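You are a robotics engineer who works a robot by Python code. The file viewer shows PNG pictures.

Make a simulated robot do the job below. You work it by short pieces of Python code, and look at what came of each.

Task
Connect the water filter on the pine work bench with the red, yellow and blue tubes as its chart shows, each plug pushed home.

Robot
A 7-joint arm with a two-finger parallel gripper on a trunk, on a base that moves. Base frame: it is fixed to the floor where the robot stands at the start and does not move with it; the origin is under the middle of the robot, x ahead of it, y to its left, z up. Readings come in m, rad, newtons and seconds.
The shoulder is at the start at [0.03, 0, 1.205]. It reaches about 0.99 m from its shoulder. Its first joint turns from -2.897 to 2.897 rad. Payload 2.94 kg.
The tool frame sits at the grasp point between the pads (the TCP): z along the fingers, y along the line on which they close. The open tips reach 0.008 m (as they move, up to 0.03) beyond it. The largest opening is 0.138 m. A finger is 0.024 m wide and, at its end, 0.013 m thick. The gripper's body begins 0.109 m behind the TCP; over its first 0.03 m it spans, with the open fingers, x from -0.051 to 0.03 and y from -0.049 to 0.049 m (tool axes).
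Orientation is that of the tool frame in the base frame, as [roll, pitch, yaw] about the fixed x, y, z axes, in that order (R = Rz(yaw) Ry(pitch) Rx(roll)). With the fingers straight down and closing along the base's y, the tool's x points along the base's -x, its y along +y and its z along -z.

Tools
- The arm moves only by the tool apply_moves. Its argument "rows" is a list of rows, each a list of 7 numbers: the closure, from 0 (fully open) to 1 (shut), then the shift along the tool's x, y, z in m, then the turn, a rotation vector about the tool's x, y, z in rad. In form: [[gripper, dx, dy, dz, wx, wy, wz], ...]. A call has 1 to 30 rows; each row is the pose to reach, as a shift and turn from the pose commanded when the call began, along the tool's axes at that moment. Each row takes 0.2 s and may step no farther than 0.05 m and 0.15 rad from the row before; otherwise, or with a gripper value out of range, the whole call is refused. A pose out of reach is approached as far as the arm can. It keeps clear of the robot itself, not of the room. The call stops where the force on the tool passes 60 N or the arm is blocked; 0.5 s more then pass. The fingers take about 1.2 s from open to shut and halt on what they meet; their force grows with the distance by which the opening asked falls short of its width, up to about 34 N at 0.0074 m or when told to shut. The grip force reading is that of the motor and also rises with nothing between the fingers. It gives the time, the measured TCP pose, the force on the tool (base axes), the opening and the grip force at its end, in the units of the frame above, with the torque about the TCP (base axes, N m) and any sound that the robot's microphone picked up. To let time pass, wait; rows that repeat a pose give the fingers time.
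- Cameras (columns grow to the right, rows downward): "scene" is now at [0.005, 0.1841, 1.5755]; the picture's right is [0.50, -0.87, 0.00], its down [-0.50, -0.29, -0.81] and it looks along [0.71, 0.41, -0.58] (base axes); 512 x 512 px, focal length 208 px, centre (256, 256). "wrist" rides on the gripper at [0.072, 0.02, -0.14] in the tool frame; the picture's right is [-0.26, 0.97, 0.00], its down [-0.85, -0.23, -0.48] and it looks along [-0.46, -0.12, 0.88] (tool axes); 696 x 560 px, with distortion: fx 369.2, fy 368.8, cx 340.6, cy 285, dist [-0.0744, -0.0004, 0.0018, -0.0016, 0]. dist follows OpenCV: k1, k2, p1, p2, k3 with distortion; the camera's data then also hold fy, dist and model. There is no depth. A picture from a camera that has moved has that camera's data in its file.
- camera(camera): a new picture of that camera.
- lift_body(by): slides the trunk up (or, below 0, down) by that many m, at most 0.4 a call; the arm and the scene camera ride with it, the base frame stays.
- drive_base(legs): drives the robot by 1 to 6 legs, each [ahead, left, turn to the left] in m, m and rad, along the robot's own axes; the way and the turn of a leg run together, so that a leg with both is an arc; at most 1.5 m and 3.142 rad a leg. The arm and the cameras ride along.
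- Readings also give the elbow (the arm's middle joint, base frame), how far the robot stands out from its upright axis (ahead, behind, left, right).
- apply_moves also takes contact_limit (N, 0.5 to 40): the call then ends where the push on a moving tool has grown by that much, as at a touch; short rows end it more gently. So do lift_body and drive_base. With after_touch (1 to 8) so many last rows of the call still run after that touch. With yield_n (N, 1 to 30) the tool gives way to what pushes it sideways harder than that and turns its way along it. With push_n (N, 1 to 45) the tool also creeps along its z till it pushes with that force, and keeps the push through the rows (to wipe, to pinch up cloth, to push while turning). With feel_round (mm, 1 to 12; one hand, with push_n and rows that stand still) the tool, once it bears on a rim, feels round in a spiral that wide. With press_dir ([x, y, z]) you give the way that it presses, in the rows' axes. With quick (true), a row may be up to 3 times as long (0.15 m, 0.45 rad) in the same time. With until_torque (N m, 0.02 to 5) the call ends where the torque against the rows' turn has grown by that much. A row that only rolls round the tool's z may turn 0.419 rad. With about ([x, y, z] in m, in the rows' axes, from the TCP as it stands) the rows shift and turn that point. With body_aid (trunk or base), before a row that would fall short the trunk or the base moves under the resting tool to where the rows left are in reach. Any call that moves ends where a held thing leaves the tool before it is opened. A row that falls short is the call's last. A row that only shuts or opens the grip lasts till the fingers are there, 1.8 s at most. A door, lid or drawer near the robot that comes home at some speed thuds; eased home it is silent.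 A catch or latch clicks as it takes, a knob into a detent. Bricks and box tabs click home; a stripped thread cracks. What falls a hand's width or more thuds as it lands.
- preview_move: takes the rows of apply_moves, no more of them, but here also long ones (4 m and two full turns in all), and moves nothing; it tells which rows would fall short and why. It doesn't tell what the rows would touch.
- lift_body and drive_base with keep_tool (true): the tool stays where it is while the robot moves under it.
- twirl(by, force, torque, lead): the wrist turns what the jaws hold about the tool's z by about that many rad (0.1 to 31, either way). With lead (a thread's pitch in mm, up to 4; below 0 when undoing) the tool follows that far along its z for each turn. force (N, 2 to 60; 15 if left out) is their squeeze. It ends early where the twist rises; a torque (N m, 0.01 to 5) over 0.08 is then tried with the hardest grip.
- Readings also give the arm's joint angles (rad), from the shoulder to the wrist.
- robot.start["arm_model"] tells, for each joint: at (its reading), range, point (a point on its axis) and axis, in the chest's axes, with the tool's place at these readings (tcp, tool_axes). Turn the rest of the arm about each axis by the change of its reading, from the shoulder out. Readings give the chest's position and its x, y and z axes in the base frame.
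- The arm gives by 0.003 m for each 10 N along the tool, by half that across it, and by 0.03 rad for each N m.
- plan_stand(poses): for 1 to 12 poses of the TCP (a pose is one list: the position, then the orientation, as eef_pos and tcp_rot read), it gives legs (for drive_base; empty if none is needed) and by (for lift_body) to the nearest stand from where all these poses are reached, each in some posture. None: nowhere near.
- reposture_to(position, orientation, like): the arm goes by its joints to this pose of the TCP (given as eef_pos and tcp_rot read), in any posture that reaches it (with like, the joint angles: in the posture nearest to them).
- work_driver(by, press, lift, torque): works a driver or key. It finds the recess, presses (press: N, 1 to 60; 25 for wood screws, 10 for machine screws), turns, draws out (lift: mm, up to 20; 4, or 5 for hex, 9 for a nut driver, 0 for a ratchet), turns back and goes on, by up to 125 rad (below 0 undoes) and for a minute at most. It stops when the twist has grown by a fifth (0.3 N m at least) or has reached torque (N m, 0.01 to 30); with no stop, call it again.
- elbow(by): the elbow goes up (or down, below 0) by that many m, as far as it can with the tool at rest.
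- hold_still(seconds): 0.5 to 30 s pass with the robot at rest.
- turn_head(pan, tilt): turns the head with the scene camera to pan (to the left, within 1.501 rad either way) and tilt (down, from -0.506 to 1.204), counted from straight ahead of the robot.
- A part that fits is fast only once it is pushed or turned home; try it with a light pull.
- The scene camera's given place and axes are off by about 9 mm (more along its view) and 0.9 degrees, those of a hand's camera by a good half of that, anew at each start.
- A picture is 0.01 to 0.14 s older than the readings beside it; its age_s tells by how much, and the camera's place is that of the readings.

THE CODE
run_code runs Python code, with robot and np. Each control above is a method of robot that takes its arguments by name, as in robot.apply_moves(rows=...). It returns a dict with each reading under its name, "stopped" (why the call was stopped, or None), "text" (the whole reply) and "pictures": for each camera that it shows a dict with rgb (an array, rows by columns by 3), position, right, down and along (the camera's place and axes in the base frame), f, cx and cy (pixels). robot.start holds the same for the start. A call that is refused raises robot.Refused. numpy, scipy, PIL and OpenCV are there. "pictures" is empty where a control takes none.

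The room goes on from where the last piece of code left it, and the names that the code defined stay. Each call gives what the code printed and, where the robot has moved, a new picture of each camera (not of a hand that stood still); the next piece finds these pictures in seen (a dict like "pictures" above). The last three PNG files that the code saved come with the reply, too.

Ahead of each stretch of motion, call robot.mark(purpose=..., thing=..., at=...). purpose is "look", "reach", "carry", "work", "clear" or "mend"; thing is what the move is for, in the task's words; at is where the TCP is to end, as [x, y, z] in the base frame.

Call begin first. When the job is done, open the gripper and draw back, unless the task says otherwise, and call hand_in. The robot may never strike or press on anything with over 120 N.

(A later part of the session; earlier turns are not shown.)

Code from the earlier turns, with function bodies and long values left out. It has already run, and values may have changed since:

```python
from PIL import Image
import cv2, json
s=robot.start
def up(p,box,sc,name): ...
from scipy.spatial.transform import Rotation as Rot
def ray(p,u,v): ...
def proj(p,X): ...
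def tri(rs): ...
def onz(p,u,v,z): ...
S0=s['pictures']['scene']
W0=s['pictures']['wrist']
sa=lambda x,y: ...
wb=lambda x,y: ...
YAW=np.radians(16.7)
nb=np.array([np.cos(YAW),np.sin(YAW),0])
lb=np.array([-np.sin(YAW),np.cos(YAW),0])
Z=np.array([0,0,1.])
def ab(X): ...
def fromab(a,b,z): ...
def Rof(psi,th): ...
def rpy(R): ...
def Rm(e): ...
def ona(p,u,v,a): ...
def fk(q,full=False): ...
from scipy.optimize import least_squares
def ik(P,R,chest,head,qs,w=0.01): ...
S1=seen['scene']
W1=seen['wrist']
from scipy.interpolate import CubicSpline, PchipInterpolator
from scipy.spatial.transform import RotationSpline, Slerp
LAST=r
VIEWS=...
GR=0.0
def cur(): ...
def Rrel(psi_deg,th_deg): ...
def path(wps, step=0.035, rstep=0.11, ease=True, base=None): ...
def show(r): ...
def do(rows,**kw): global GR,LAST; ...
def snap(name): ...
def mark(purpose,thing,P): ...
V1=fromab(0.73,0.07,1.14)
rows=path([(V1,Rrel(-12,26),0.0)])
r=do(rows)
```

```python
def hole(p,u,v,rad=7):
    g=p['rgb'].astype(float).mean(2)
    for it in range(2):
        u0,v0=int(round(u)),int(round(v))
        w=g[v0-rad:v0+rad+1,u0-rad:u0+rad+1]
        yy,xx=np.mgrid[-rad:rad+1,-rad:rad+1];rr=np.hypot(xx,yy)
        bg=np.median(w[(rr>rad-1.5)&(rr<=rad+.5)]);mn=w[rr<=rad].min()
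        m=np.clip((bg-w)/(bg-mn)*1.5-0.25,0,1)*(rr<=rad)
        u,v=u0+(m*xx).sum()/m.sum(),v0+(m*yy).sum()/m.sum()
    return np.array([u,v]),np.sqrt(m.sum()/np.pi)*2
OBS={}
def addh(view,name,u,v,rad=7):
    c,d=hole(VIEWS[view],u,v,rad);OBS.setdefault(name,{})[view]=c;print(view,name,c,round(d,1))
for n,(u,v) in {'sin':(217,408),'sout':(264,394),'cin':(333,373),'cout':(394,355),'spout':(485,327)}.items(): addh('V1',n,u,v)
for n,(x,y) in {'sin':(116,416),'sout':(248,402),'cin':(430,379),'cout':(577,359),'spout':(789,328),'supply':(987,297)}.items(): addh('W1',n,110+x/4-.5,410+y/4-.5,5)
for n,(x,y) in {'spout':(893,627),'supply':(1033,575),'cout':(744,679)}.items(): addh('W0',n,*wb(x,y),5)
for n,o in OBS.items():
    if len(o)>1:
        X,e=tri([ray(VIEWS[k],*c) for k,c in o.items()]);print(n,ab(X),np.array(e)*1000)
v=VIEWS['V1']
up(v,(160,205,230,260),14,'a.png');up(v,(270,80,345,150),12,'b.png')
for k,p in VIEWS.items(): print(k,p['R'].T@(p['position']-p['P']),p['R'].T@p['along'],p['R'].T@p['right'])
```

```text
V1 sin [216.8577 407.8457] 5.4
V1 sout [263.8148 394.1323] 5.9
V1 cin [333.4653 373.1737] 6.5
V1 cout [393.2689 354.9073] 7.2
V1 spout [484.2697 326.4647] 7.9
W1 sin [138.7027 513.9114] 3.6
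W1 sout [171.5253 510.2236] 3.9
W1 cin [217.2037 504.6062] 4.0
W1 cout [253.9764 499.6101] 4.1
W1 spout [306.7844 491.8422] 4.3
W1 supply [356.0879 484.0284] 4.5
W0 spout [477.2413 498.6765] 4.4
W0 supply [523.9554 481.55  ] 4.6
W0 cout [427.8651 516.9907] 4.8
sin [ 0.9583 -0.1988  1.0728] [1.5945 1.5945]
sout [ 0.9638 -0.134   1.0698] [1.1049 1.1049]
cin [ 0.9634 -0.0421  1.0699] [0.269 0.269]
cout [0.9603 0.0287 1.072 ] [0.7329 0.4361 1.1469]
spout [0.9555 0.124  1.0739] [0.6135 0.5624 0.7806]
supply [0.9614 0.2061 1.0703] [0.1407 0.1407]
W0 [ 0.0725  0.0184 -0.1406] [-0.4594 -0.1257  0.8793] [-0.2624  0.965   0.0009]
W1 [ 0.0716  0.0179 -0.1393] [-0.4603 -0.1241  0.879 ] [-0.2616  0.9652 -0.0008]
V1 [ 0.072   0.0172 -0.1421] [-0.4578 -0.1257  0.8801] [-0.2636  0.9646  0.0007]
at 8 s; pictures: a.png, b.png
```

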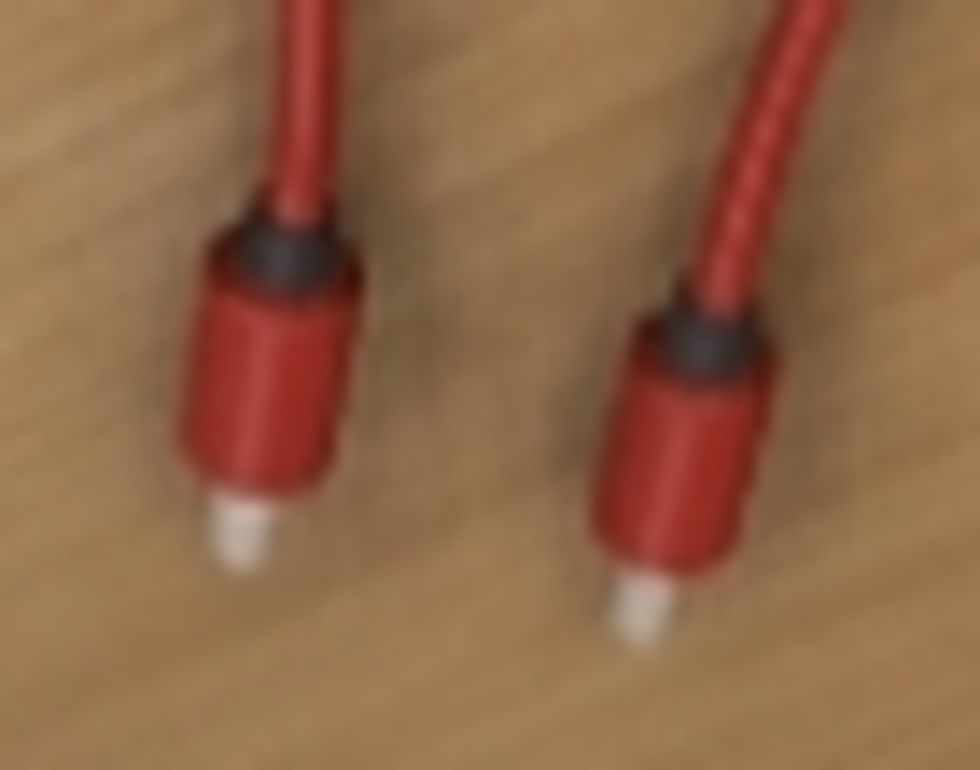

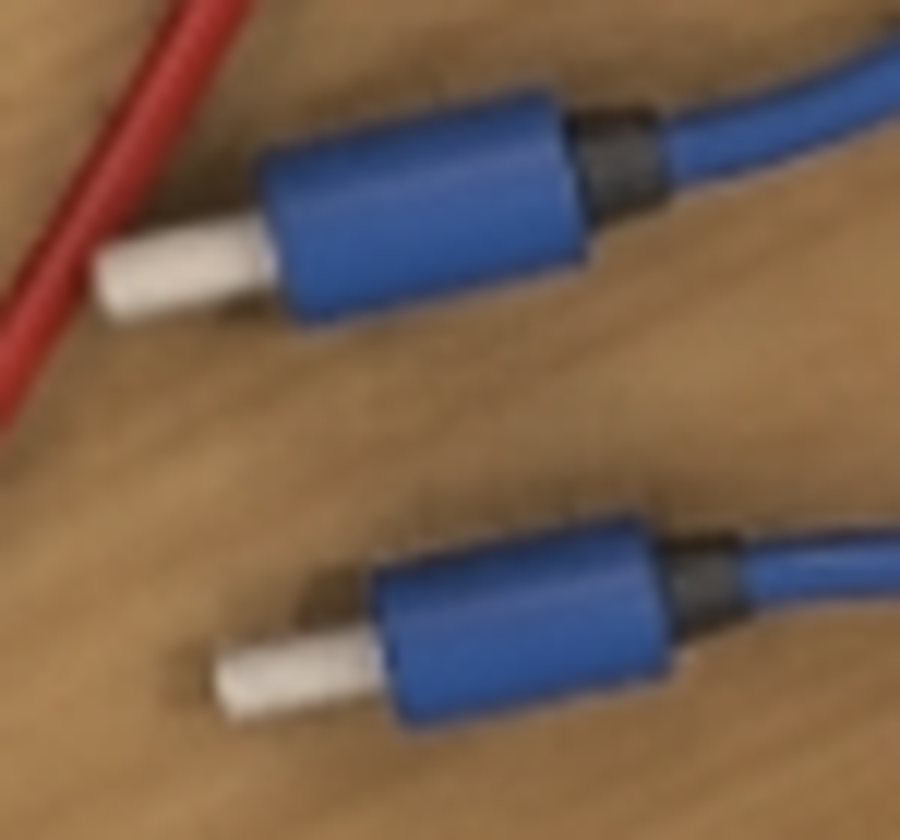

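```python
VIEWS['S0']=dict(S0);VIEWS['S1']=dict(S1)
def blob(p,u,v,fn,rad):
    im=p['rgb'].astype(float)
    for it in range(3):
        u0,v0=int(round(u)),int(round(v))
        w=im[v0-rad:v0+rad+1,u0-rad:u0+rad+1];yy,xx=np.mgrid[-rad:rad+1,-rad:rad+1]
        m=fn(w)*(np.hypot(xx,yy)<=rad)
        u,v=u0+(m*xx).sum()/m.sum(),v0+(m*yy).sum()/m.sum()
    return np.array([u,v])
def addp(view,name,uv): OBS.setdefault(name,{})[view]=np.array(uv,float)
# plug body centres, read by eye from the enlargements
cc=lambda x,y:(40+x/4-.5,250+y/4-.5)
addp('W0','b1',wb(588,234));addp('W0','b2',wb(600,276));addp('W0','r1',wb(408,438));addp('W0','r2',wb(360,426));addp('W0','y1',wb(88,295));addp('W0','y2',wb(102,255))
addp('W1','b1',cc(835,360));addp('W1','b2',cc(842,425));addp('W1','r1',cc(543,592));addp('W1','y1',cc(115,280));addp('W1','y2',cc(141,225))
addp('V1','b1',(270+422/12-.5,80+208/12-.5));addp('V1','b2',(270+522/12-.5,80+622/12-.5))
addp('V1','r2',(160+272/14-.5,205+355/14-.5));addp('V1','r1',(160+685/14-.5,205+440/14-.5))
sb=lambda x,y:(185+x/6-.5,165+y/6-.5)
for n,xy in {'b1':(425,898),'b2':(432,854),'r1':(671,759),'r2':(714,781),'y1':(945,999),'y2':(914,1038),'supply':(156,529),'spout':(273,519),'cout':(402,507),'cin':(493,500),'sout':(612,490),'sin':(700,483)}.items(): addp('S1',n,sb(*xy))
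for n,xy in {'r1':(537,757),'r2':(573,783),'y1':(756,1000),'y2':(718,1018)}.items(): addp('S0',n,sa(*xy))
for n,(x,y) in {'cout':(317,302),'cin':(470,320),'sout':(680,343),'sin':(842,361)}.items(): addp('S0',n,(300+x/10-.5,210+y/10-.5))
SOCK=['supply','spout','cout','cin','sout','sin']
def corr(p,c,e=None):
    Rc=np.stack([p['right'],p['down'],p['along']],1)
    Rc=Rot.from_matrix(Rc).as_matrix()
    if e is not None: c=c+e
    R2=Rc@Rot.from_rotvec(c[3:]).as_matrix()
    q=dict(p);q['position']=np.array(p['position'])+Rc@c[:3];q['right'],q['down'],q['along']=R2.T
    return q
CW=np.zeros(6);CS=np.zeros(6);PTS={};EV={}
def BA(sp=0.0005,sr=0.001,verbose=True):
    global CW,CS,PTS,EV,FACE
    names=[n for n,o in OBS.items() if len(o)>1];vs=sorted({k for n in names for k in OBS[n]})
    X0=np.array([PTS[n] if n in PTS else tri([ray(VIEWS[k],*c) for k,c in OBS[n].items()])[0] for n in names])
    nv=len(vs)
    def f(x):
        cw,cs=x[:6],x[6:12];ev=x[12:12+6*nv].reshape(nv,6);fa=x[12+6*nv:16+6*nv];X=x[16+6*nv:].reshape(-1,3)
        res=[cw[:3]/0.003,cw[3:]/0.006,cs[:3]/0.007,cs[3:]/0.011,ev[:,:3].ravel()/sp,ev[:,3:].ravel()/sr]
        for i,k in enumerate(vs):
            sc=k.startswith('S');p=corr(VIEWS[k],cs if sc else cw,ev[i])
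            idx=[j for j,n in enumerate(names) if k in OBS[n]]
            d=proj(p,X[idx])-np.array([OBS[names[j]][k] for j in idx])
            sg=np.array([(0.3 if names[j] in SOCK else 0.6) if not sc else 0.5 for j in idx])
            res.append((d/sg[:,None]).ravel())
        for j,n in enumerate(names):
            A=ab(X[j])
            if n in SOCK: res.append([(A[0]-fa[0]-fa[1]*A[1])/0.0003,(A[2]-fa[2])/0.0003])
            elif n in('b1','b2','r1','r2','y1','y2'): res.append([(A[2]-fa[3])/0.0005])
        return np.concatenate(res)
    x0=np.r_[CW,CS,np.zeros(6*nv),0.97,0,1.065,0.84,X0.ravel()]
    r=least_squares(f,x0,x_scale=0.001,loss='soft_l1',f_scale=2)
    x=r.x;CW,CS=x[:6],x[6:12];EV=dict(zip(vs,x[12:12+6*nv].reshape(nv,6)));FACE=x[12+6*nv:16+6*nv]
    PTS=dict(zip(names,x[16+6*nv:].reshape(-1,3)))
    sd=np.sqrt(np.diag(np.linalg.inv(r.jac.T@r.jac)))
    if verbose:
        print('cost',r.cost,len(r.fun),'CW',CW,'sd',sd[:6],'CS',CS);print('face',FACE,sd[12+6*nv:16+6*nv])
        for n in names: print(n,ab(PTS[n]),{k:np.round(proj(cam(k),PTS[n])[0]-c,1).tolist() for k,c in OBS[n].items()})
def cam(k): return corr(VIEWS[k],CS if k.startswith('S') else CW,EV.get(k))
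BA()
```

```text
cost 9.878676205237063 158 CW [ 0.0017 -0.0021  0.0005  0.0028  0.0002  0.0018] sd [0.0026 0.0022 0.0023 0.0029 0.0024 0.0024] CS [-0.0026 -0.0009  0.0019  0.0006 -0.0046  0.0036]
face [0.9494 0.0014 1.0737 0.8524] [0.0028 0.0053 0.0028 0.0039]
sin [ 0.9491 -0.1902  1.0737] {'V1': [0.1, -0.0], 'W1': [-0.1, 0.1], 'S1': [-0.1, -0.1], 'S0': [0.0, -0.1]}
sout [ 0.9492 -0.1225  1.0737] {'V1': [0.0, -0.1], 'W1': [-0.1, 0.1], 'S1': [-0.1, 0.0], 'S0': [-0.2, -0.1]}
cin [ 0.9494 -0.0336  1.0737] {'V1': [0.1, -0.0], 'W1': [-0.1, 0.0], 'S1': [0.1, 0.0], 'S0': [-0.0, -0.1]}
cout [0.9495 0.0341 1.0738] {'V1': [0.0, 0.1], 'W1': [-0.0, 0.1], 'W0': [-0.1, -0.7], 'S1': [-0.0, 0.2], 'S0': [-0.1, -0.1]}
spout [0.9496 0.1267 1.0737] {'V1': [-0.0, -0.1], 'W1': [0.0, -0.0], 'W0': [0.1, 0.2], 'S1': [0.1, 0.0]}
supply [0.9497 0.2094 1.0737] {'W1': [0.1, -0.1], 'W0': [-0.0, 0.2], 'S1': [0.2, 0.0]}
b1 [0.7792 0.0439 0.8524] {'W0': [-0.1, 0.0], 'W1': [-0.0, -0.0], 'V1': [0.0, -0.1], 'S1': [-0.1, -0.4]}
b2 [0.8176 0.0324 0.8524] {'W0': [0.1, 0.3], 'W1': [0.1, -0.1], 'V1': [-0.1, -0.2], 'S1': [0.1, -0.2]}
r1 [ 0.884  -0.1719  0.8524] {'W0': [0.5, -0.5], 'W1': [-0.1, -0.2], 'V1': [-0.2, 0.4], 'S1': [-0.0, 0.1], 'S0': [0.1, -0.1]}
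r2 [ 0.8536 -0.1968  0.8524] {'W0': [0.1, -0.2], 'V1': [-0.2, 0.4], 'S1': [-0.2, 0.4], 'S0': [-0.2, 0.0]}
y1 [ 0.6431 -0.2844  0.8525] {'W0': [0.2, 0.5], 'W1': [0.1, -0.3], 'S1': [0.2, 0.0], 'S0': [0.0, 0.2]}
y2 [ 0.6195 -0.2511  0.8525] {'W0': [-0.2, 0.5], 'W1': [0.4, -0.3], 'S1': [0.1, -0.1], 'S0': [-0.0, 0.3]}
at 8 s; pictures: none, as the robot has not moved
```

```python
c=cam('V1');zp=FACE[3]
vb=lambda x,y:(270+x/12-.5,80+y/12-.5);va=lambda x,y:(160+x/14-.5,205+y/14-.5)
pts={n:onz(c,*vb(*xy),zp) for n,xy in {'tip':(222,685),'sh':(385,648),'back':(657,596),'col':(745,575),'s1':(505,542),'s2':(535,703),'p1':(295,635),'p2':(305,708)}.items()}
d=lambda a,b:np.linalg.norm(pts[a]-pts[b])
print('pin',d('tip','sh'),'body',d('sh','back'),'collar',d('back','col'),'dia',d('s1','s2'),'pin dia',d('p1','p2'))
t=ab(onz(c,*va(640,630),zp));b_=ab(onz(c,*va(720,300),zp));print(t,b_,np.degrees(np.arctan2(*(t-b_)[[1,0]])))
psi=np.degrees(np.arctan2(*(t-b_)[[1,0]]))
R=Rrel(psi,26);P=PTS['r1']-R[:,2]*0.125
print(ab(P))
rows=path([(P,R,0.72)])
print(len(rows),robot.preview_move(rows=rows)['text'])
mark('reach','red tube plug',P)
r=do(rows);v=snap('V2')
```

```text
pin 0.015556866514925907 body 0.025610379353107983 collar 0.008341913536264926 dia 0.016676860834810757 pin dia 0.00756362869610869
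[ 0.9023 -0.1936  0.8524] [ 0.8706 -0.1555  0.8524] -50.213563477775274
[ 0.8489 -0.1298  0.9648]
10 every row is in reach
t 10.0 ab [ 0.8453 -0.1337  0.9675] psi -50.31 tilt 25.61 roll -0.24 F(ab) [0.5651 0.1437 0.4   ] T [0.02, -0.04, -0.01] gap 0.0382 gf 0.1 stopped None
  q [-0.164, 0.845, -0.363, 1.515, -0.126, 0.517, 0.941] trunk [-0.425, 0.029]
  > joints allow a turn about the tool's z of: [2.793, -4.538]
at 10 s; pictures: scene, wrist
```

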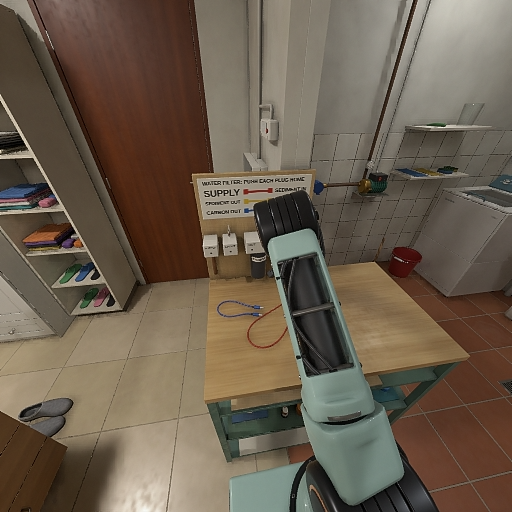

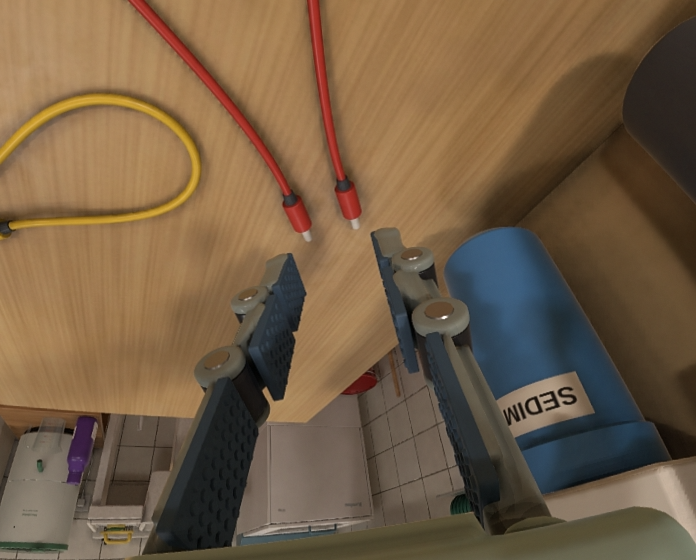

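```python
v=VIEWS['V2']
print(v['R'].T@(v['position']-v['P']),v['R'].T@v['along'],v['R'].T@v['right'])
up(v,(260,160,420,320),7,'a.png')
up(VIEWS['V1'],(130,280,230,400),8,'b.png');up(VIEWS['V1'],(480,200,580,320),8,'c.png')
```

```text
[ 0.072   0.0178 -0.14  ] [-0.4592 -0.1265  0.8792] [-0.2654  0.9642  0.0001]
at 10 s; pictures: a.png, b.png, c.png
```

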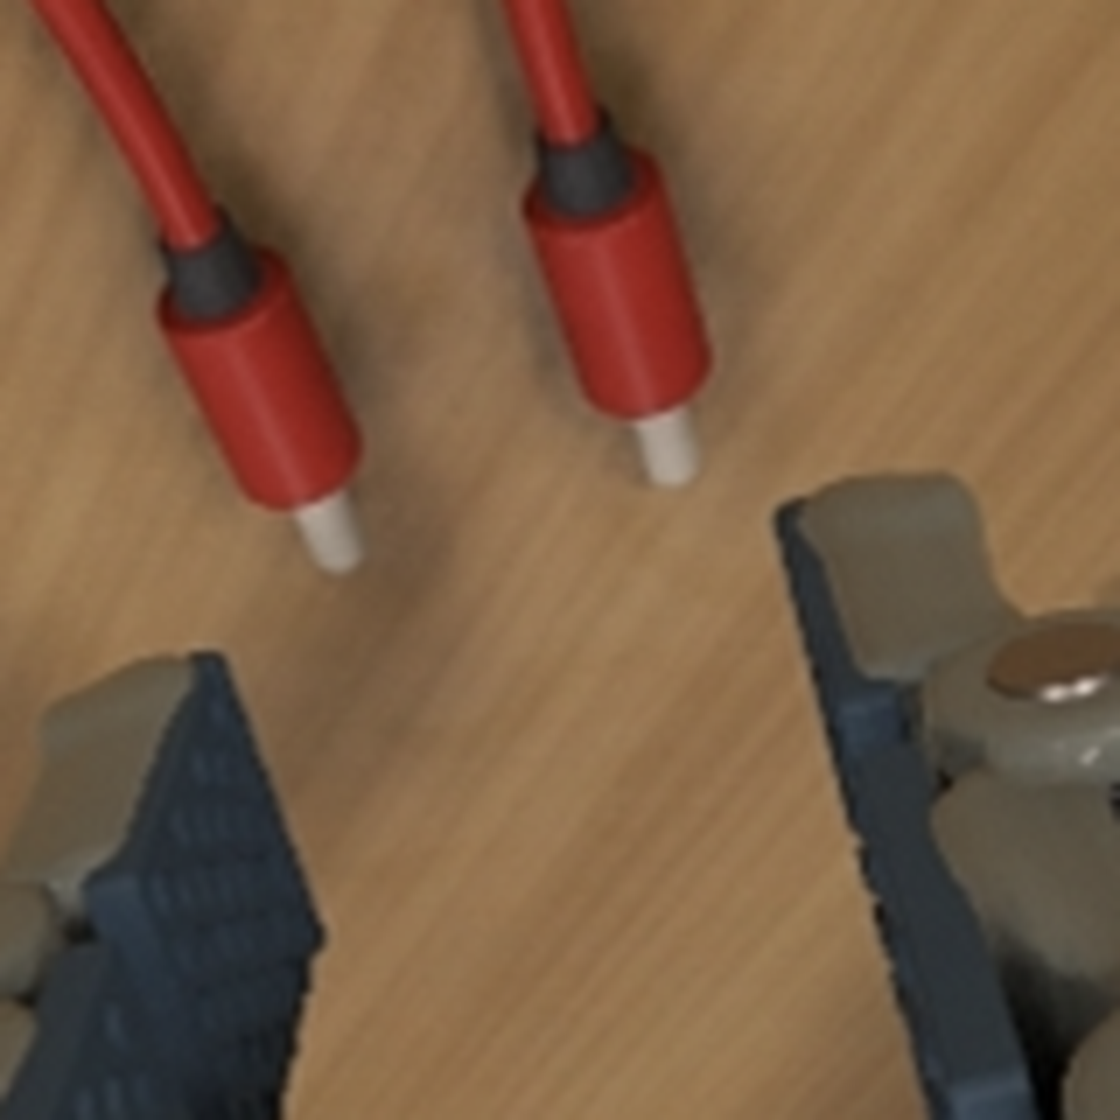

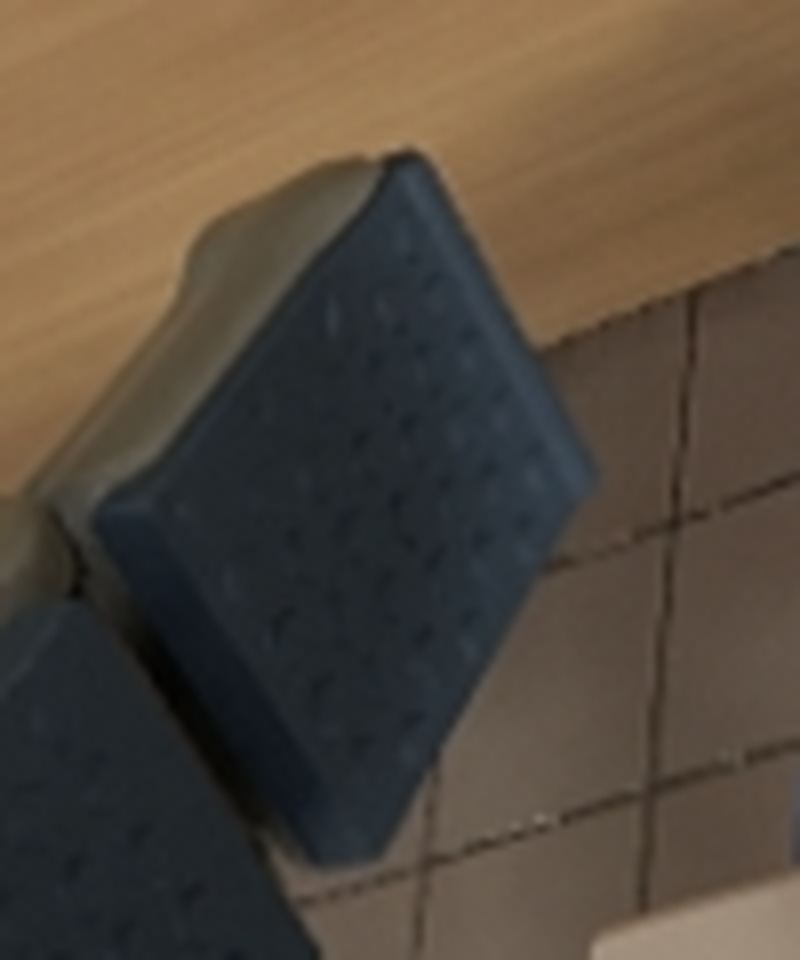

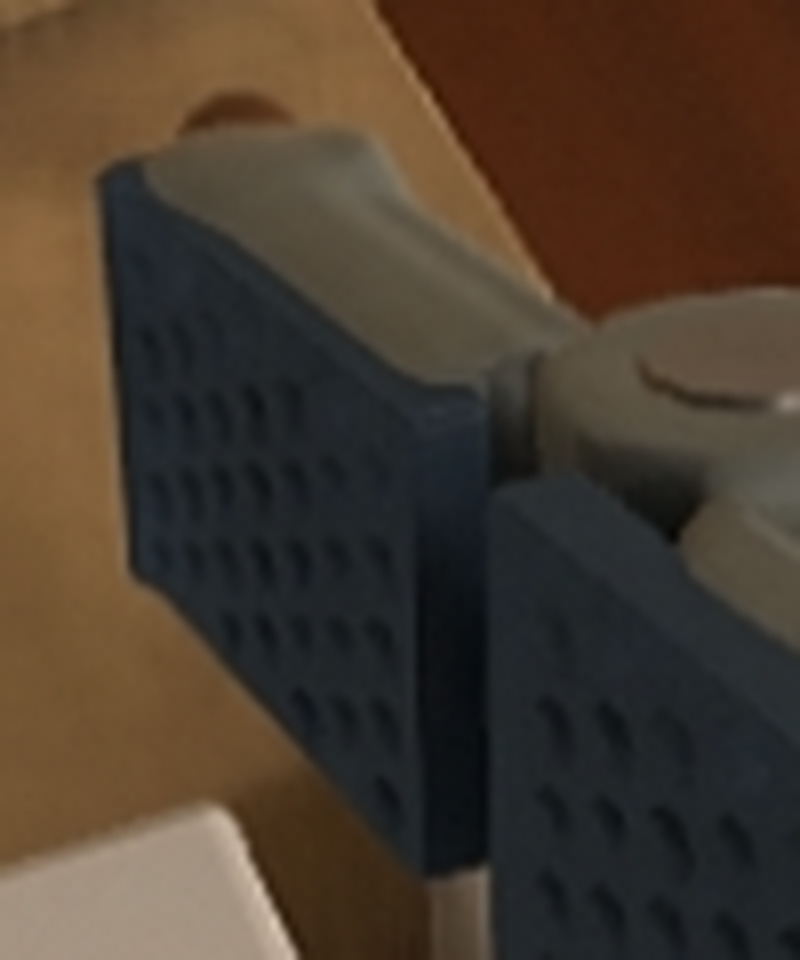

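```python
NOM=dict(VIEWS['V1']);NOM['position']=np.array([0.072,0.0178,-0.1405])
al=np.array([-0.4592,-0.1257,0.8794]);al/=np.linalg.norm(al);ri=np.array([-0.2632,0.9647,0]);ri-=al*(ri@al);ri/=np.linalg.norm(ri)
NOM['along']=al;NOM['right']=ri;NOM['down']=np.cross(al,ri)
v2=lambda x,y:(260+x/7-.5,160+y/7-.5)
FING=[(1,-0.069,0,(130+420/8-.5,280+150/8-.5)),(-1,-0.069,0,(130+600/8-.5,280+478/8-.5)),(1,0.069,0,(480+98/8-.5,200+175/8-.5)),(-1,0.069,0,(480+132/8-.5,200+578/8-.5)),
(1,-0.0191,1,v2(222,652)),(-1,-0.0191,1,v2(325,940)),(1,0.0191,1,v2(775,515))]
addp('V2','r1',v2(618,282));addp('V2','r2',v2(260,380))
FP=np.array([0.011,0.008,0.028])
def BA(sp=0.0005,sr=0.001,verbose=True,only=None):
    global CW,CS,PTS,EV,FACE,FP
    names=[n for n,o in OBS.items() if len(o)>1];vs=sorted({k for n in names for k in OBS[n]})
    X0=np.array([PTS[n] if n in PTS else tri([ray(VIEWS[k],*c) for k,c in OBS[n].items()])[0] for n in names])
    nv=len(vs)
    def f(x):
        cw,cs=x[:6],x[6:12];ev=x[12:12+6*nv].reshape(nv,6);fa=x[12+6*nv:16+6*nv];fp=x[16+6*nv:19+6*nv];X=x[19+6*nv:].reshape(-1,3)
        wv=np.array([4. if k in('S0','W0') else 1. for k in vs])[:,None]
        res=[cw[:3]/0.003,cw[3:]/0.006,cs[:3]/0.007,cs[3:]/0.011,(ev[:,:3]/wv).ravel()/sp,(ev[:,3:]/wv).ravel()/sr,(fp-[0.011,0.008,0.028])/[0.001,0.001,0.003]]
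        res.append((proj(corr(NOM,cw),np.array([[sx*fp[0],y,fp[1+k]] for sx,y,k,_ in FING]))-np.array([u for *_,u in FING])).ravel()/1.0)
        for i,k in enumerate(vs):
            sc=k.startswith('S');p=corr(VIEWS[k],cs if sc else cw,ev[i])
            idx=[j for j,n in enumerate(names) if k in OBS[n]]
            d=proj(p,X[idx])-np.array([OBS[names[j]][k] for j in idx])
            sg=np.array([(0.3 if names[j] in SOCK else 0.6) if not sc else 0.5 for j in idx])
            res.append((d/sg[:,None]).ravel())
        for j,n in enumerate(names):
            A=ab(X[j])
            if n in SOCK: res.append([(A[0]-fa[0]-fa[1]*A[1])/0.0003,(A[2]-fa[2])/0.0003])
            elif n in('b1','b2','r1','r2','y1','y2'): res.append([(A[2]-fa[3])/0.0005])
        return np.concatenate(res)
    x0=np.r_[CW,CS,np.concatenate([EV.get(k,np.zeros(6)) for k in vs]),FACE,FP,X0.ravel()]
    r=least_squares(f,x0,x_scale=0.001,loss='soft_l1',f_scale=2,max_nfev=25)
    x=r.x;CW,CS=x[:6],x[6:12];EV=dict(zip(vs,x[12:12+6*nv].reshape(nv,6)));FACE=x[12+6*nv:16+6*nv];FP=x[16+6*nv:19+6*nv]
    PTS=dict(zip(names,x[19+6*nv:].reshape(-1,3)))
    sd=np.sqrt(np.diag(np.linalg.inv(r.jac.T@r.jac)))
    if verbose:
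        print('cost',r.cost,len(r.fun),'CW',CW,'sd',sd[:6],'CS',CS);print('face',FACE,sd[12+6*nv:16+6*nv],'FP',FP)
        for n in names:
            if only is None or n in only: print(n,ab(PTS[n]),{k:np.round(proj(cam(k),PTS[n])[0]-c,1).tolist() for k,c in OBS[n].items()})
BA()
print(proj(corr(NOM,CW),np.array([[sx*FP[0],y,FP[1+k]] for sx,y,k,_ in FING]))-np.array([u for *_,u in FING]))
for k,e in EV.items(): print(k,e*1000)
```

```text
cost 12.5829026519055 185 CW [ 0.0039 -0.005   0.0035  0.0006 -0.0004  0.0008] sd [0.0004 0.0007 0.0009 0.0024 0.002  0.0022] CS [-0.0041  0.0007  0.0035  0.0004 -0.0045  0.003 ]
face [ 0.952  -0.0016  1.0699  0.8485] [0.0017 0.0046 0.0016 0.0024] FP [0.0118 0.0072 0.028 ]
sin [ 0.9523 -0.1899  1.0699] {'V1': [0.1, -0.1], 'W1': [-0.1, 0.1], 'S1': [-0.0, -0.1], 'S0': [0.1, -0.1]}
sout [ 0.9522 -0.1217  1.0699] {'V1': [0.0, -0.1], 'W1': [-0.1, 0.1], 'S1': [-0.1, 0.0], 'S0': [-0.1, -0.1]}
cin [ 0.9521 -0.0324  1.0699] {'V1': [0.0, 0.0], 'W1': [-0.0, 0.0], 'S1': [0.1, 0.1], 'S0': [0.0, -0.1]}
cout [0.952  0.0356 1.07  ] {'V1': [0.0, 0.1], 'W1': [0.0, 0.1], 'W0': [-0.1, -0.7], 'S1': [-0.1, 0.2], 'S0': [-0.1, 0.0]}
spout [0.9518 0.1285 1.0699] {'V1': [0.0, -0.1], 'W1': [-0.0, -0.0], 'W0': [0.1, 0.2], 'S1': [0.1, 0.1]}
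supply [0.9516 0.2113 1.0698] {'W1': [-0.0, -0.1], 'W0': [0.1, 0.2], 'S1': [0.1, 0.1]}
b1 [0.7812 0.0452 0.8484] {'W0': [-0.1, 0.1], 'W1': [-0.0, 0.1], 'V1': [0.0, -0.2], 'S1': [-0.1, -0.4]}
b2 [0.8197 0.0337 0.8484] {'W0': [0.0, 0.3], 'W1': [0.1, 0.0], 'V1': [-0.1, -0.2], 'S1': [0.1, -0.2]}
r1 [ 0.8862 -0.171   0.8485] {'W0': [0.4, -0.5], 'W1': [-0.1, -0.3], 'V1': [-0.2, 0.2], 'S1': [-0.1, 0.1], 'S0': [0.1, -0.1], 'V2': [0.1, 0.1]}
r2 [ 0.856  -0.1962  0.8485] {'W0': [-0.0, -0.2], 'V1': [-0.2, 0.4], 'S1': [-0.2, 0.3], 'S0': [-0.1, 0.0], 'V2': [0.0, -0.1]}
y1 [ 0.645  -0.2839  0.8485] {'W0': [0.1, 0.4], 'W1': [0.1, -0.3], 'S1': [0.1, -0.0], 'S0': [0.0, 0.1]}
y2 [ 0.6214 -0.2504  0.8485] {'W0': [-0.3, 0.4], 'W1': [0.5, -0.2], 'S1': [0.1, -0.1], 'S0': [-0.0, 0.2]}
[[ 0.2022  0.2149]
 [ 0.0429 -0.0578]
 [-0.1174 -0.1337]
 [-0.0872 -0.4184]
 [ 0.4544  0.2472]
 [ 0.7404  0.1667]
 [-1.0685 -0.0063]]
S0 [-0.3997 -0.0174 -0.3378  0.3713 -0.6629  0.3416]
S1 [ 0.0048  0.0045  0.0384 -0.0198  0.0047  0.0036]
V1 [ 0.0171 -0.1319 -0.0334  0.2536  0.0055 -0.3345]
V2 [ 0.1107 -0.0167  0.0036  0.0184  0.1175  0.0379]
W0 [-0.1029  1.1651  0.4953  1.4907  1.1734 -0.1293]
W1 [-0.1083 -0.0044 -0.1087 -0.3362 -0.3096  0.5202]
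at 10 s; pictures: none, as the robot has not moved
```

```python
RN=np.stack([NOM['right'],NOM['down'],NOM['along']],1)
def campose(p):
    Rc=Rot.from_matrix(np.stack([p['right'],p['down'],p['along']],1)).as_matrix()
    R=Rc@RN.T;return np.array(p['position'])-R@NOM['position'],R
CUR=campose(VIEWS['V2'])
def cur(): return CUR
def snap(name):
    global CUR
    p=robot.camera(camera='wrist')['pictures']['wrist']
    CUR=campose(p);VIEWS[name]=dict(p,P=CUR[0],R=CUR[1])
    P,R=CUR;h=np.cross(R[:,1],Z)
    print(name,'cam-based',ab(P),'psi %.2f tilt %.2f roll %.2f'%(np.degrees(np.arctan2(h[1],h[0])-YAW),np.degrees(np.arctan2(R[:,2]@h,-R[2,2])),np.degrees(np.arcsin(R[2,1]))))
    return VIEWS[name]
# plug model drawn into a picture
PL=dict(pin=0.016,rp=0.0036,body=0.026,rb=0.008,col=0.008,rc=0.0048)
def plug_pts(C,h):
    h=h/np.linalg.norm(h);u=np.cross(h,[0.01,0.02,1]);u/=np.linalg.norm(u);w=np.cross(h,u)
    t=np.linspace(0,2*np.pi,40)[:,None];ring=lambda s_,r_:C+h*s_+r_*(np.cos(t)*u+np.sin(t)*w)
    b=PL['body']/2
    return [np.r_[ring(b,PL['rp']),ring(b+PL['pin'],PL['rp'])],np.r_[ring(-b,PL['rb']),ring(b,PL['rb'])],np.r_[ring(-b,PL['rc']),ring(-b-PL['col'],PL['rc'])]]
def overlay(p,box,sc,name,plugs=(),pts=()):
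    im=np.array(Image.fromarray(p['rgb']).crop(box).resize((int((box[2]-box[0])*sc),int((box[3]-box[1])*sc)),Image.LANCZOS))
    T=lambda X:((proj(p,X)+.5-np.array(box[:2]))*sc)
    for C,h in plugs:
        for X in plug_pts(C,h): cv2.polylines(im,[cv2.convexHull(np.round(T(X)).astype(np.int32))],True,(0,255,0),1,cv2.LINE_AA)
    for X in pts: cv2.drawMarker(im,tuple(int(a) for a in np.round(T(X)[0])),(0,255,255),cv2.MARKER_CROSS,14,1)
    Image.fromarray(im).save(name)
def hv(psi): return np.cos(np.radians(psi))*nb+np.sin(np.radians(psi))*lb
c=cam('V2');zp=FACE[3]
t=ab(onz(c,*v2(671,463),zp));b_=ab(onz(c,*v2(573,135),zp));psi=np.degrees(np.arctan2(*(t-b_)[[1,0]]));print(t,b_,psi)
overlay(c,(260,160,420,320),6,'a.png',[(PTS['r1'],hv(psi))])
def grasp_pose(C,psi,th=26,clear=0.0015):
    R=Rrel(psi,th)
    corner=C-hv(psi)*(0.024*np.cos(np.radians(th))+0.003-0.013)-Z*(0.008-clear)
    return corner-R@np.array([0.012,0,0.0295]),R
PG,RG=grasp_pose(PTS['r1'],psi)
P=PG-RG[:,2]*0.022
rows=path([(P,RG,0.79)],step=0.028)
mark('reach','red tube plug',PG)
r=do(rows);v=snap('V3');print('aim',ab(P))
overlay(cam('V3'),(260,170,420,330),6,'b.png',[(PTS['r1'],hv(psi))])
```

```text
[ 0.9035 -0.1923  0.8485] [ 0.8736 -0.1558  0.8485] -50.63727020848391
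t 11.6 ab [ 0.872  -0.1498  0.8924] psi -50.56 tilt 26.07 roll 0.18 F(ab) [-0.2682  0.4981  0.    ] T [0.02, 0.01, 0.0] gap 0.0289 gf 0.0 stopped None
  q [-0.113, 1.042, -0.346, 1.372, -0.101, 0.449, 0.951] trunk [-0.425, 0.029]
  > joints allow a turn about the tool's z of: [2.793, -4.538]
V3 cam-based [ 0.8739 -0.1506  0.892 ] psi -50.55 tilt 26.12 roll 0.19
aim [ 0.8714 -0.1529  0.8935]
at 12 s; pictures: scene, wrist, a.png, b.png
```

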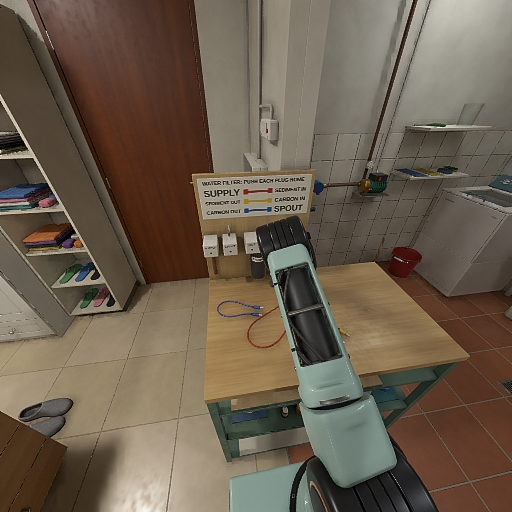

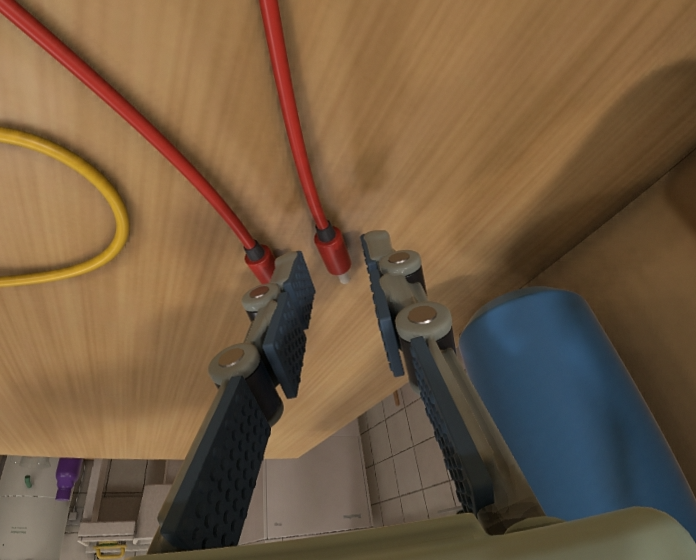

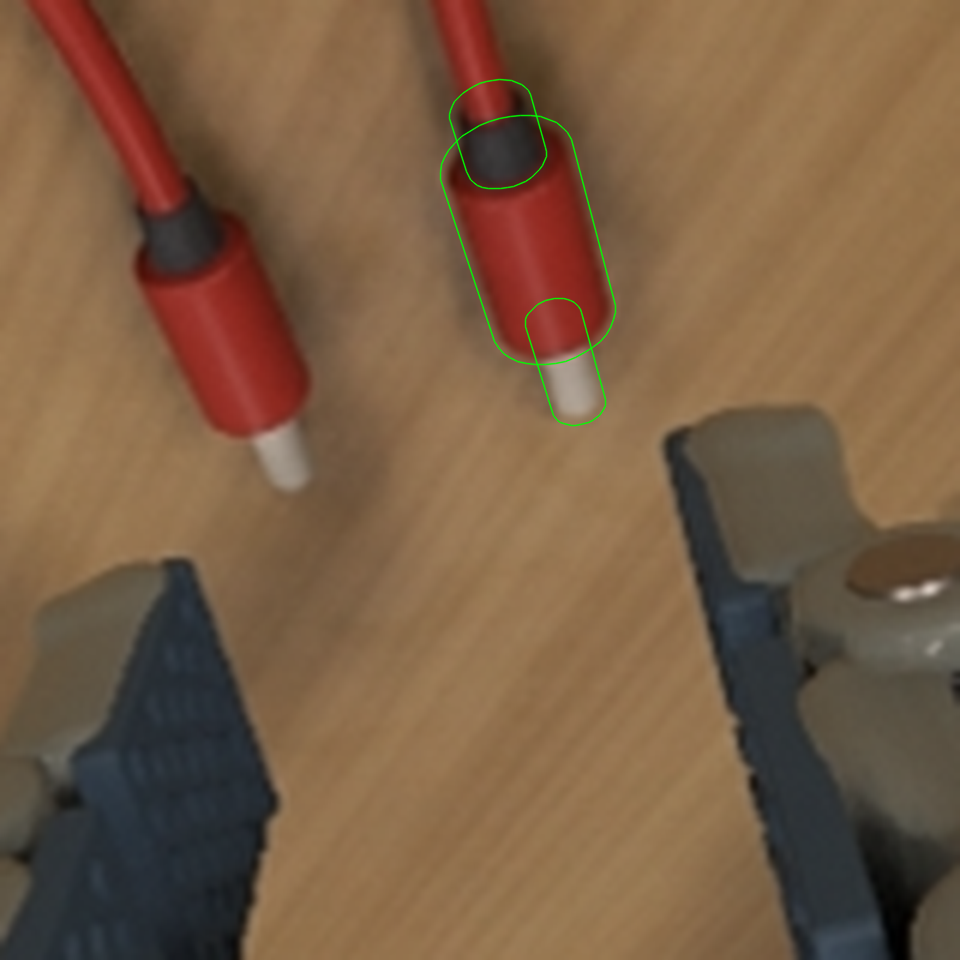

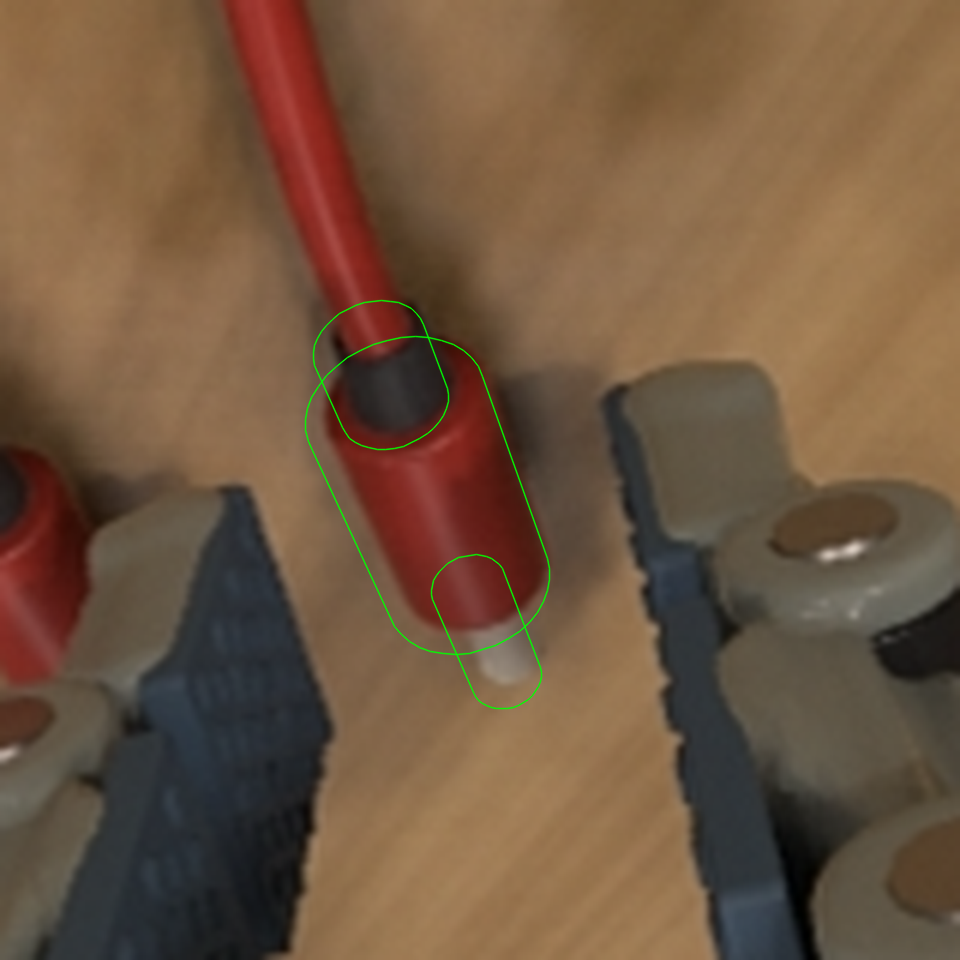

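```python
addp('V3','r1',(260+439/6-.5,170+486/6-.5))
BA(only=['r1','r2','supply','sin'])
PL.update(pin=0.0155,rp=0.003,body=0.025,rb=0.007,col=0.007,rc=0.0042)
c=cam('V3');zp=FACE[3]
t=ab(onz(c,260+503/6-.5,170+660/6-.5,zp));b_=ab(onz(c,260+375/6-.5,170+335/6-.5,zp));psi=np.degrees(np.arctan2(*(t-b_)[[1,0]]));print(t,b_,psi)
overlay(cam('V2'),(260,160,420,320),6,'a.png',[(PTS['r1'],hv(psi))])
overlay(cam('V3'),(260,170,420,330),6,'b.png',[(PTS['r1'],hv(psi))])
overlay(cam('V1'),(270,80,345,150),12,'c.png',[(PTS['b1'],hv(-107)),(PTS['b2'],hv(-105))])
```

```text
cost 13.500281468852673 193 CW [ 0.0037 -0.0049  0.0036  0.0014  0.0003  0.0009] sd [0.0004 0.0006 0.0009 0.0021 0.0018 0.0022] CS [-0.0044  0.0004  0.0031 -0.0003 -0.0044  0.0029]
face [ 0.952  -0.0008  1.0695  0.847 ] [0.0017 0.0045 0.0015 0.0021] FP [0.0118 0.0073 0.0281]
sin [ 0.9522 -0.1895  1.0695] {'V1': [0.0, -0.1], 'W1': [-0.1, 0.1], 'S1': [-0.1, -0.1], 'S0': [0.1, -0.1]}
supply [0.9518 0.2116 1.0695] {'W1': [0.0, -0.1], 'W0': [0.1, 0.2], 'S1': [0.1, 0.1]}
r1 [ 0.887  -0.1713  0.847 ] {'W0': [0.4, -0.6], 'W1': [-0.0, -0.3], 'V1': [-0.1, 0.2], 'S1': [-0.1, 0.1], 'S0': [0.1, -0.1], 'V2': [0.2, -0.1], 'V3': [-0.1, 0.2]}
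r2 [ 0.8566 -0.1967  0.847 ] {'W0': [-0.1, -0.2], 'V1': [-0.2, 0.4], 'S1': [-0.1, 0.3], 'S0': [-0.1, 0.1], 'V2': [0.1, -0.1]}
[ 0.9041 -0.1929  0.847 ] [ 0.8738 -0.1555  0.847 ] -51.05508444918878
at 12 s; pictures: a.png, b.png, c.png
```

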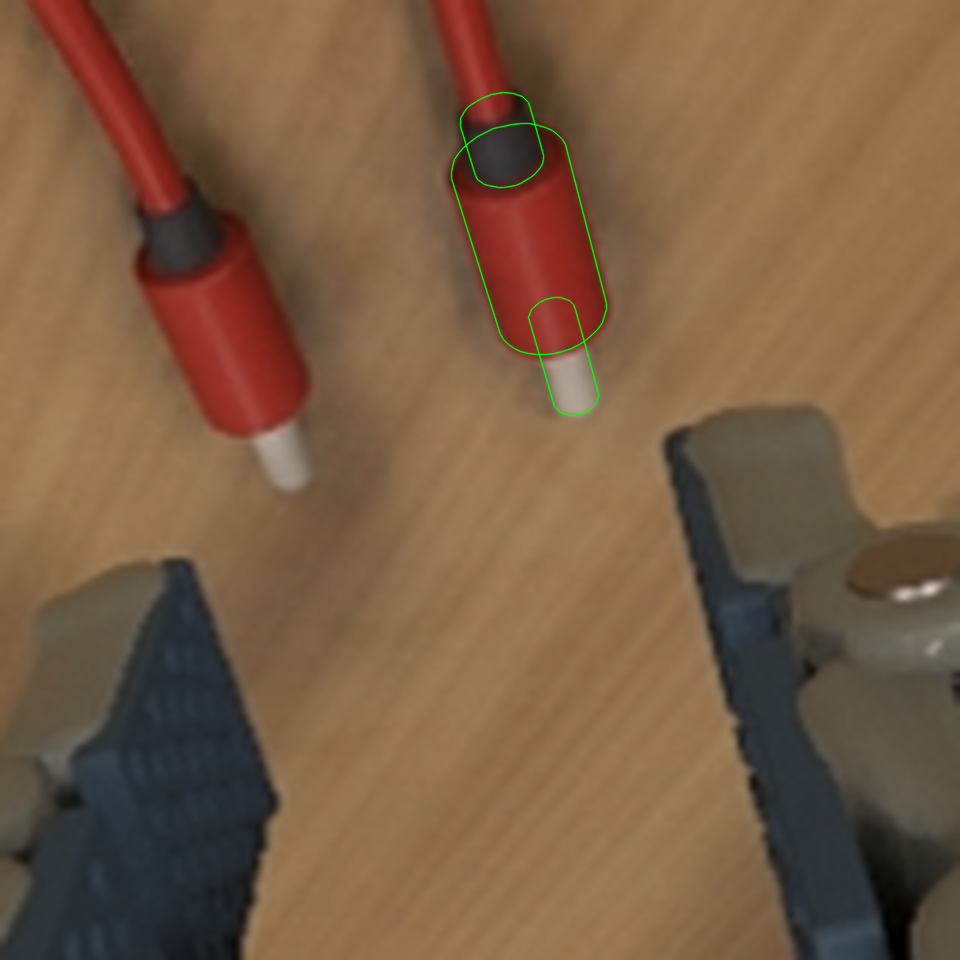

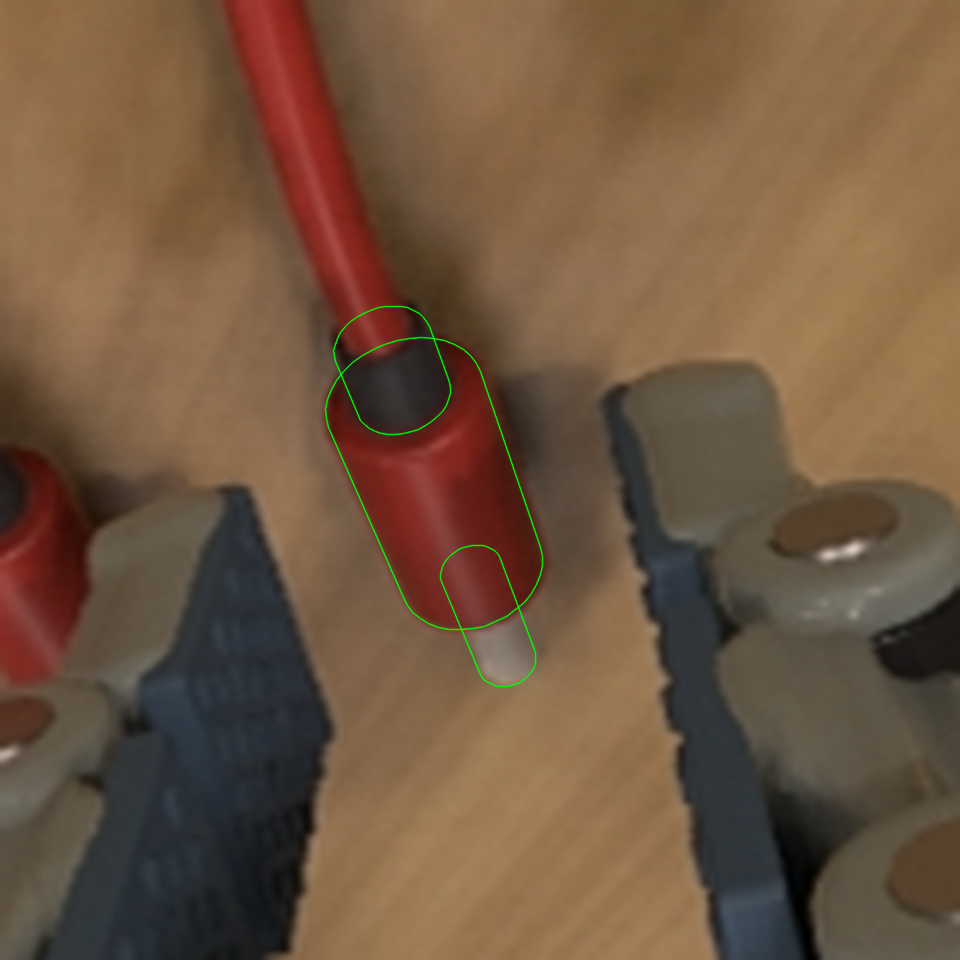

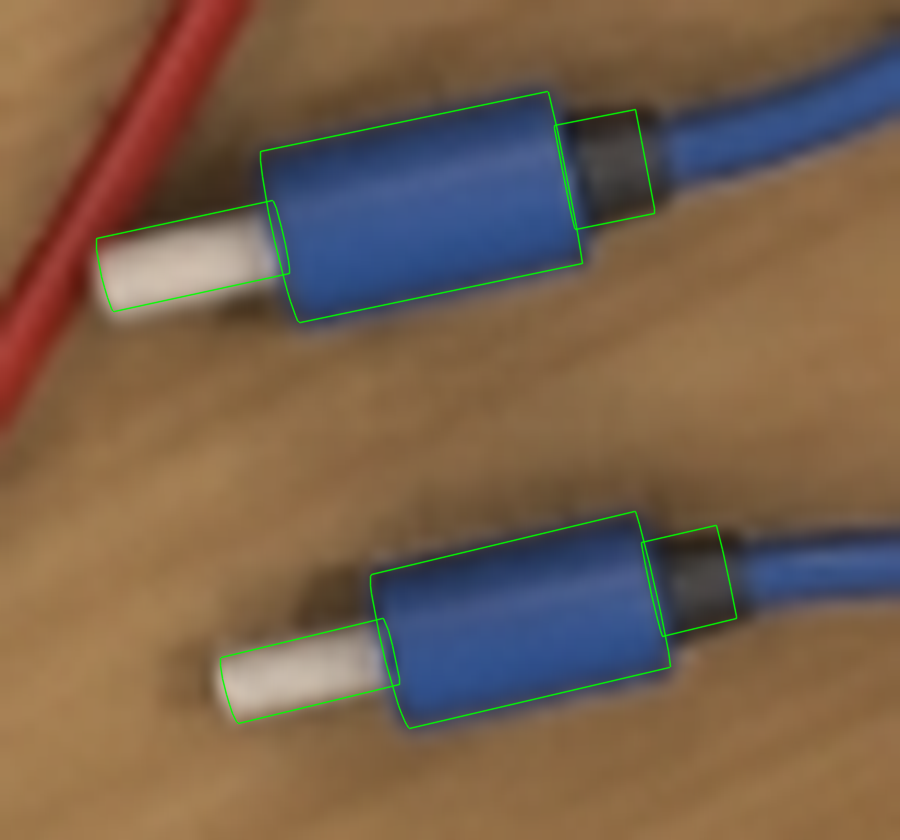

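```python
def grasp_pose(C,psi,th=26,clear=0.001,back=0.003):
    R=Rrel(psi,th)
    corner=C-hv(psi)*(0.024*np.cos(np.radians(th))+back-0.0125)-Z*(0.007-clear)
    return corner-R@np.array([0.012,0,0.0295]),R
def row(P,R,g,base=None):
    P0,R0=base if base is not None else cur()
    return [float(g)]+[float(v) for v in R0.T@(P-P0)]+[float(v) for v in Rot.from_matrix(R0.T@R).as_rotvec()]
PG,RG=grasp_pose(PTS['r1'],psi)
print(ab(PG))
rows=[row(PG-RG[:,2]*0.008,RG,0.79),row(PG+Z*0.002,RG,0.79),row(PG-Z*0.001,RG,0.79),row(PG-Z*0.003,RG,0.79),row(PG-Z*0.0015,RG,0.79)]
r=do(rows,contact_limit=3,after_touch=1);v=snap('V4')
overlay(cam('V4'),(260,170,420,330),6,'b.png',[(PTS['r1'],hv(psi))])
```

```text
[ 0.878  -0.1602  0.8727]
t 13.2 ab [ 0.8753 -0.1613  0.8732] psi -51.19 tilt 26.18 roll 0.18 F(ab) [ 0.8046 -0.4502 -0.6   ] T [0.01, -0.01, 0.02] gap 0.0289 gf 0.1 stopped None
  q [-0.091, 1.094, -0.34, 1.332, -0.094, 0.435, 0.951] trunk [-0.425, 0.029]
  > joints allow a turn about the tool's z of: [2.793, -4.538]
V4 cam-based [ 0.8766 -0.1609  0.872 ] psi -51.03 tilt 26.10 roll 0.20
at 13 s; pictures: scene, wrist, b.png
```

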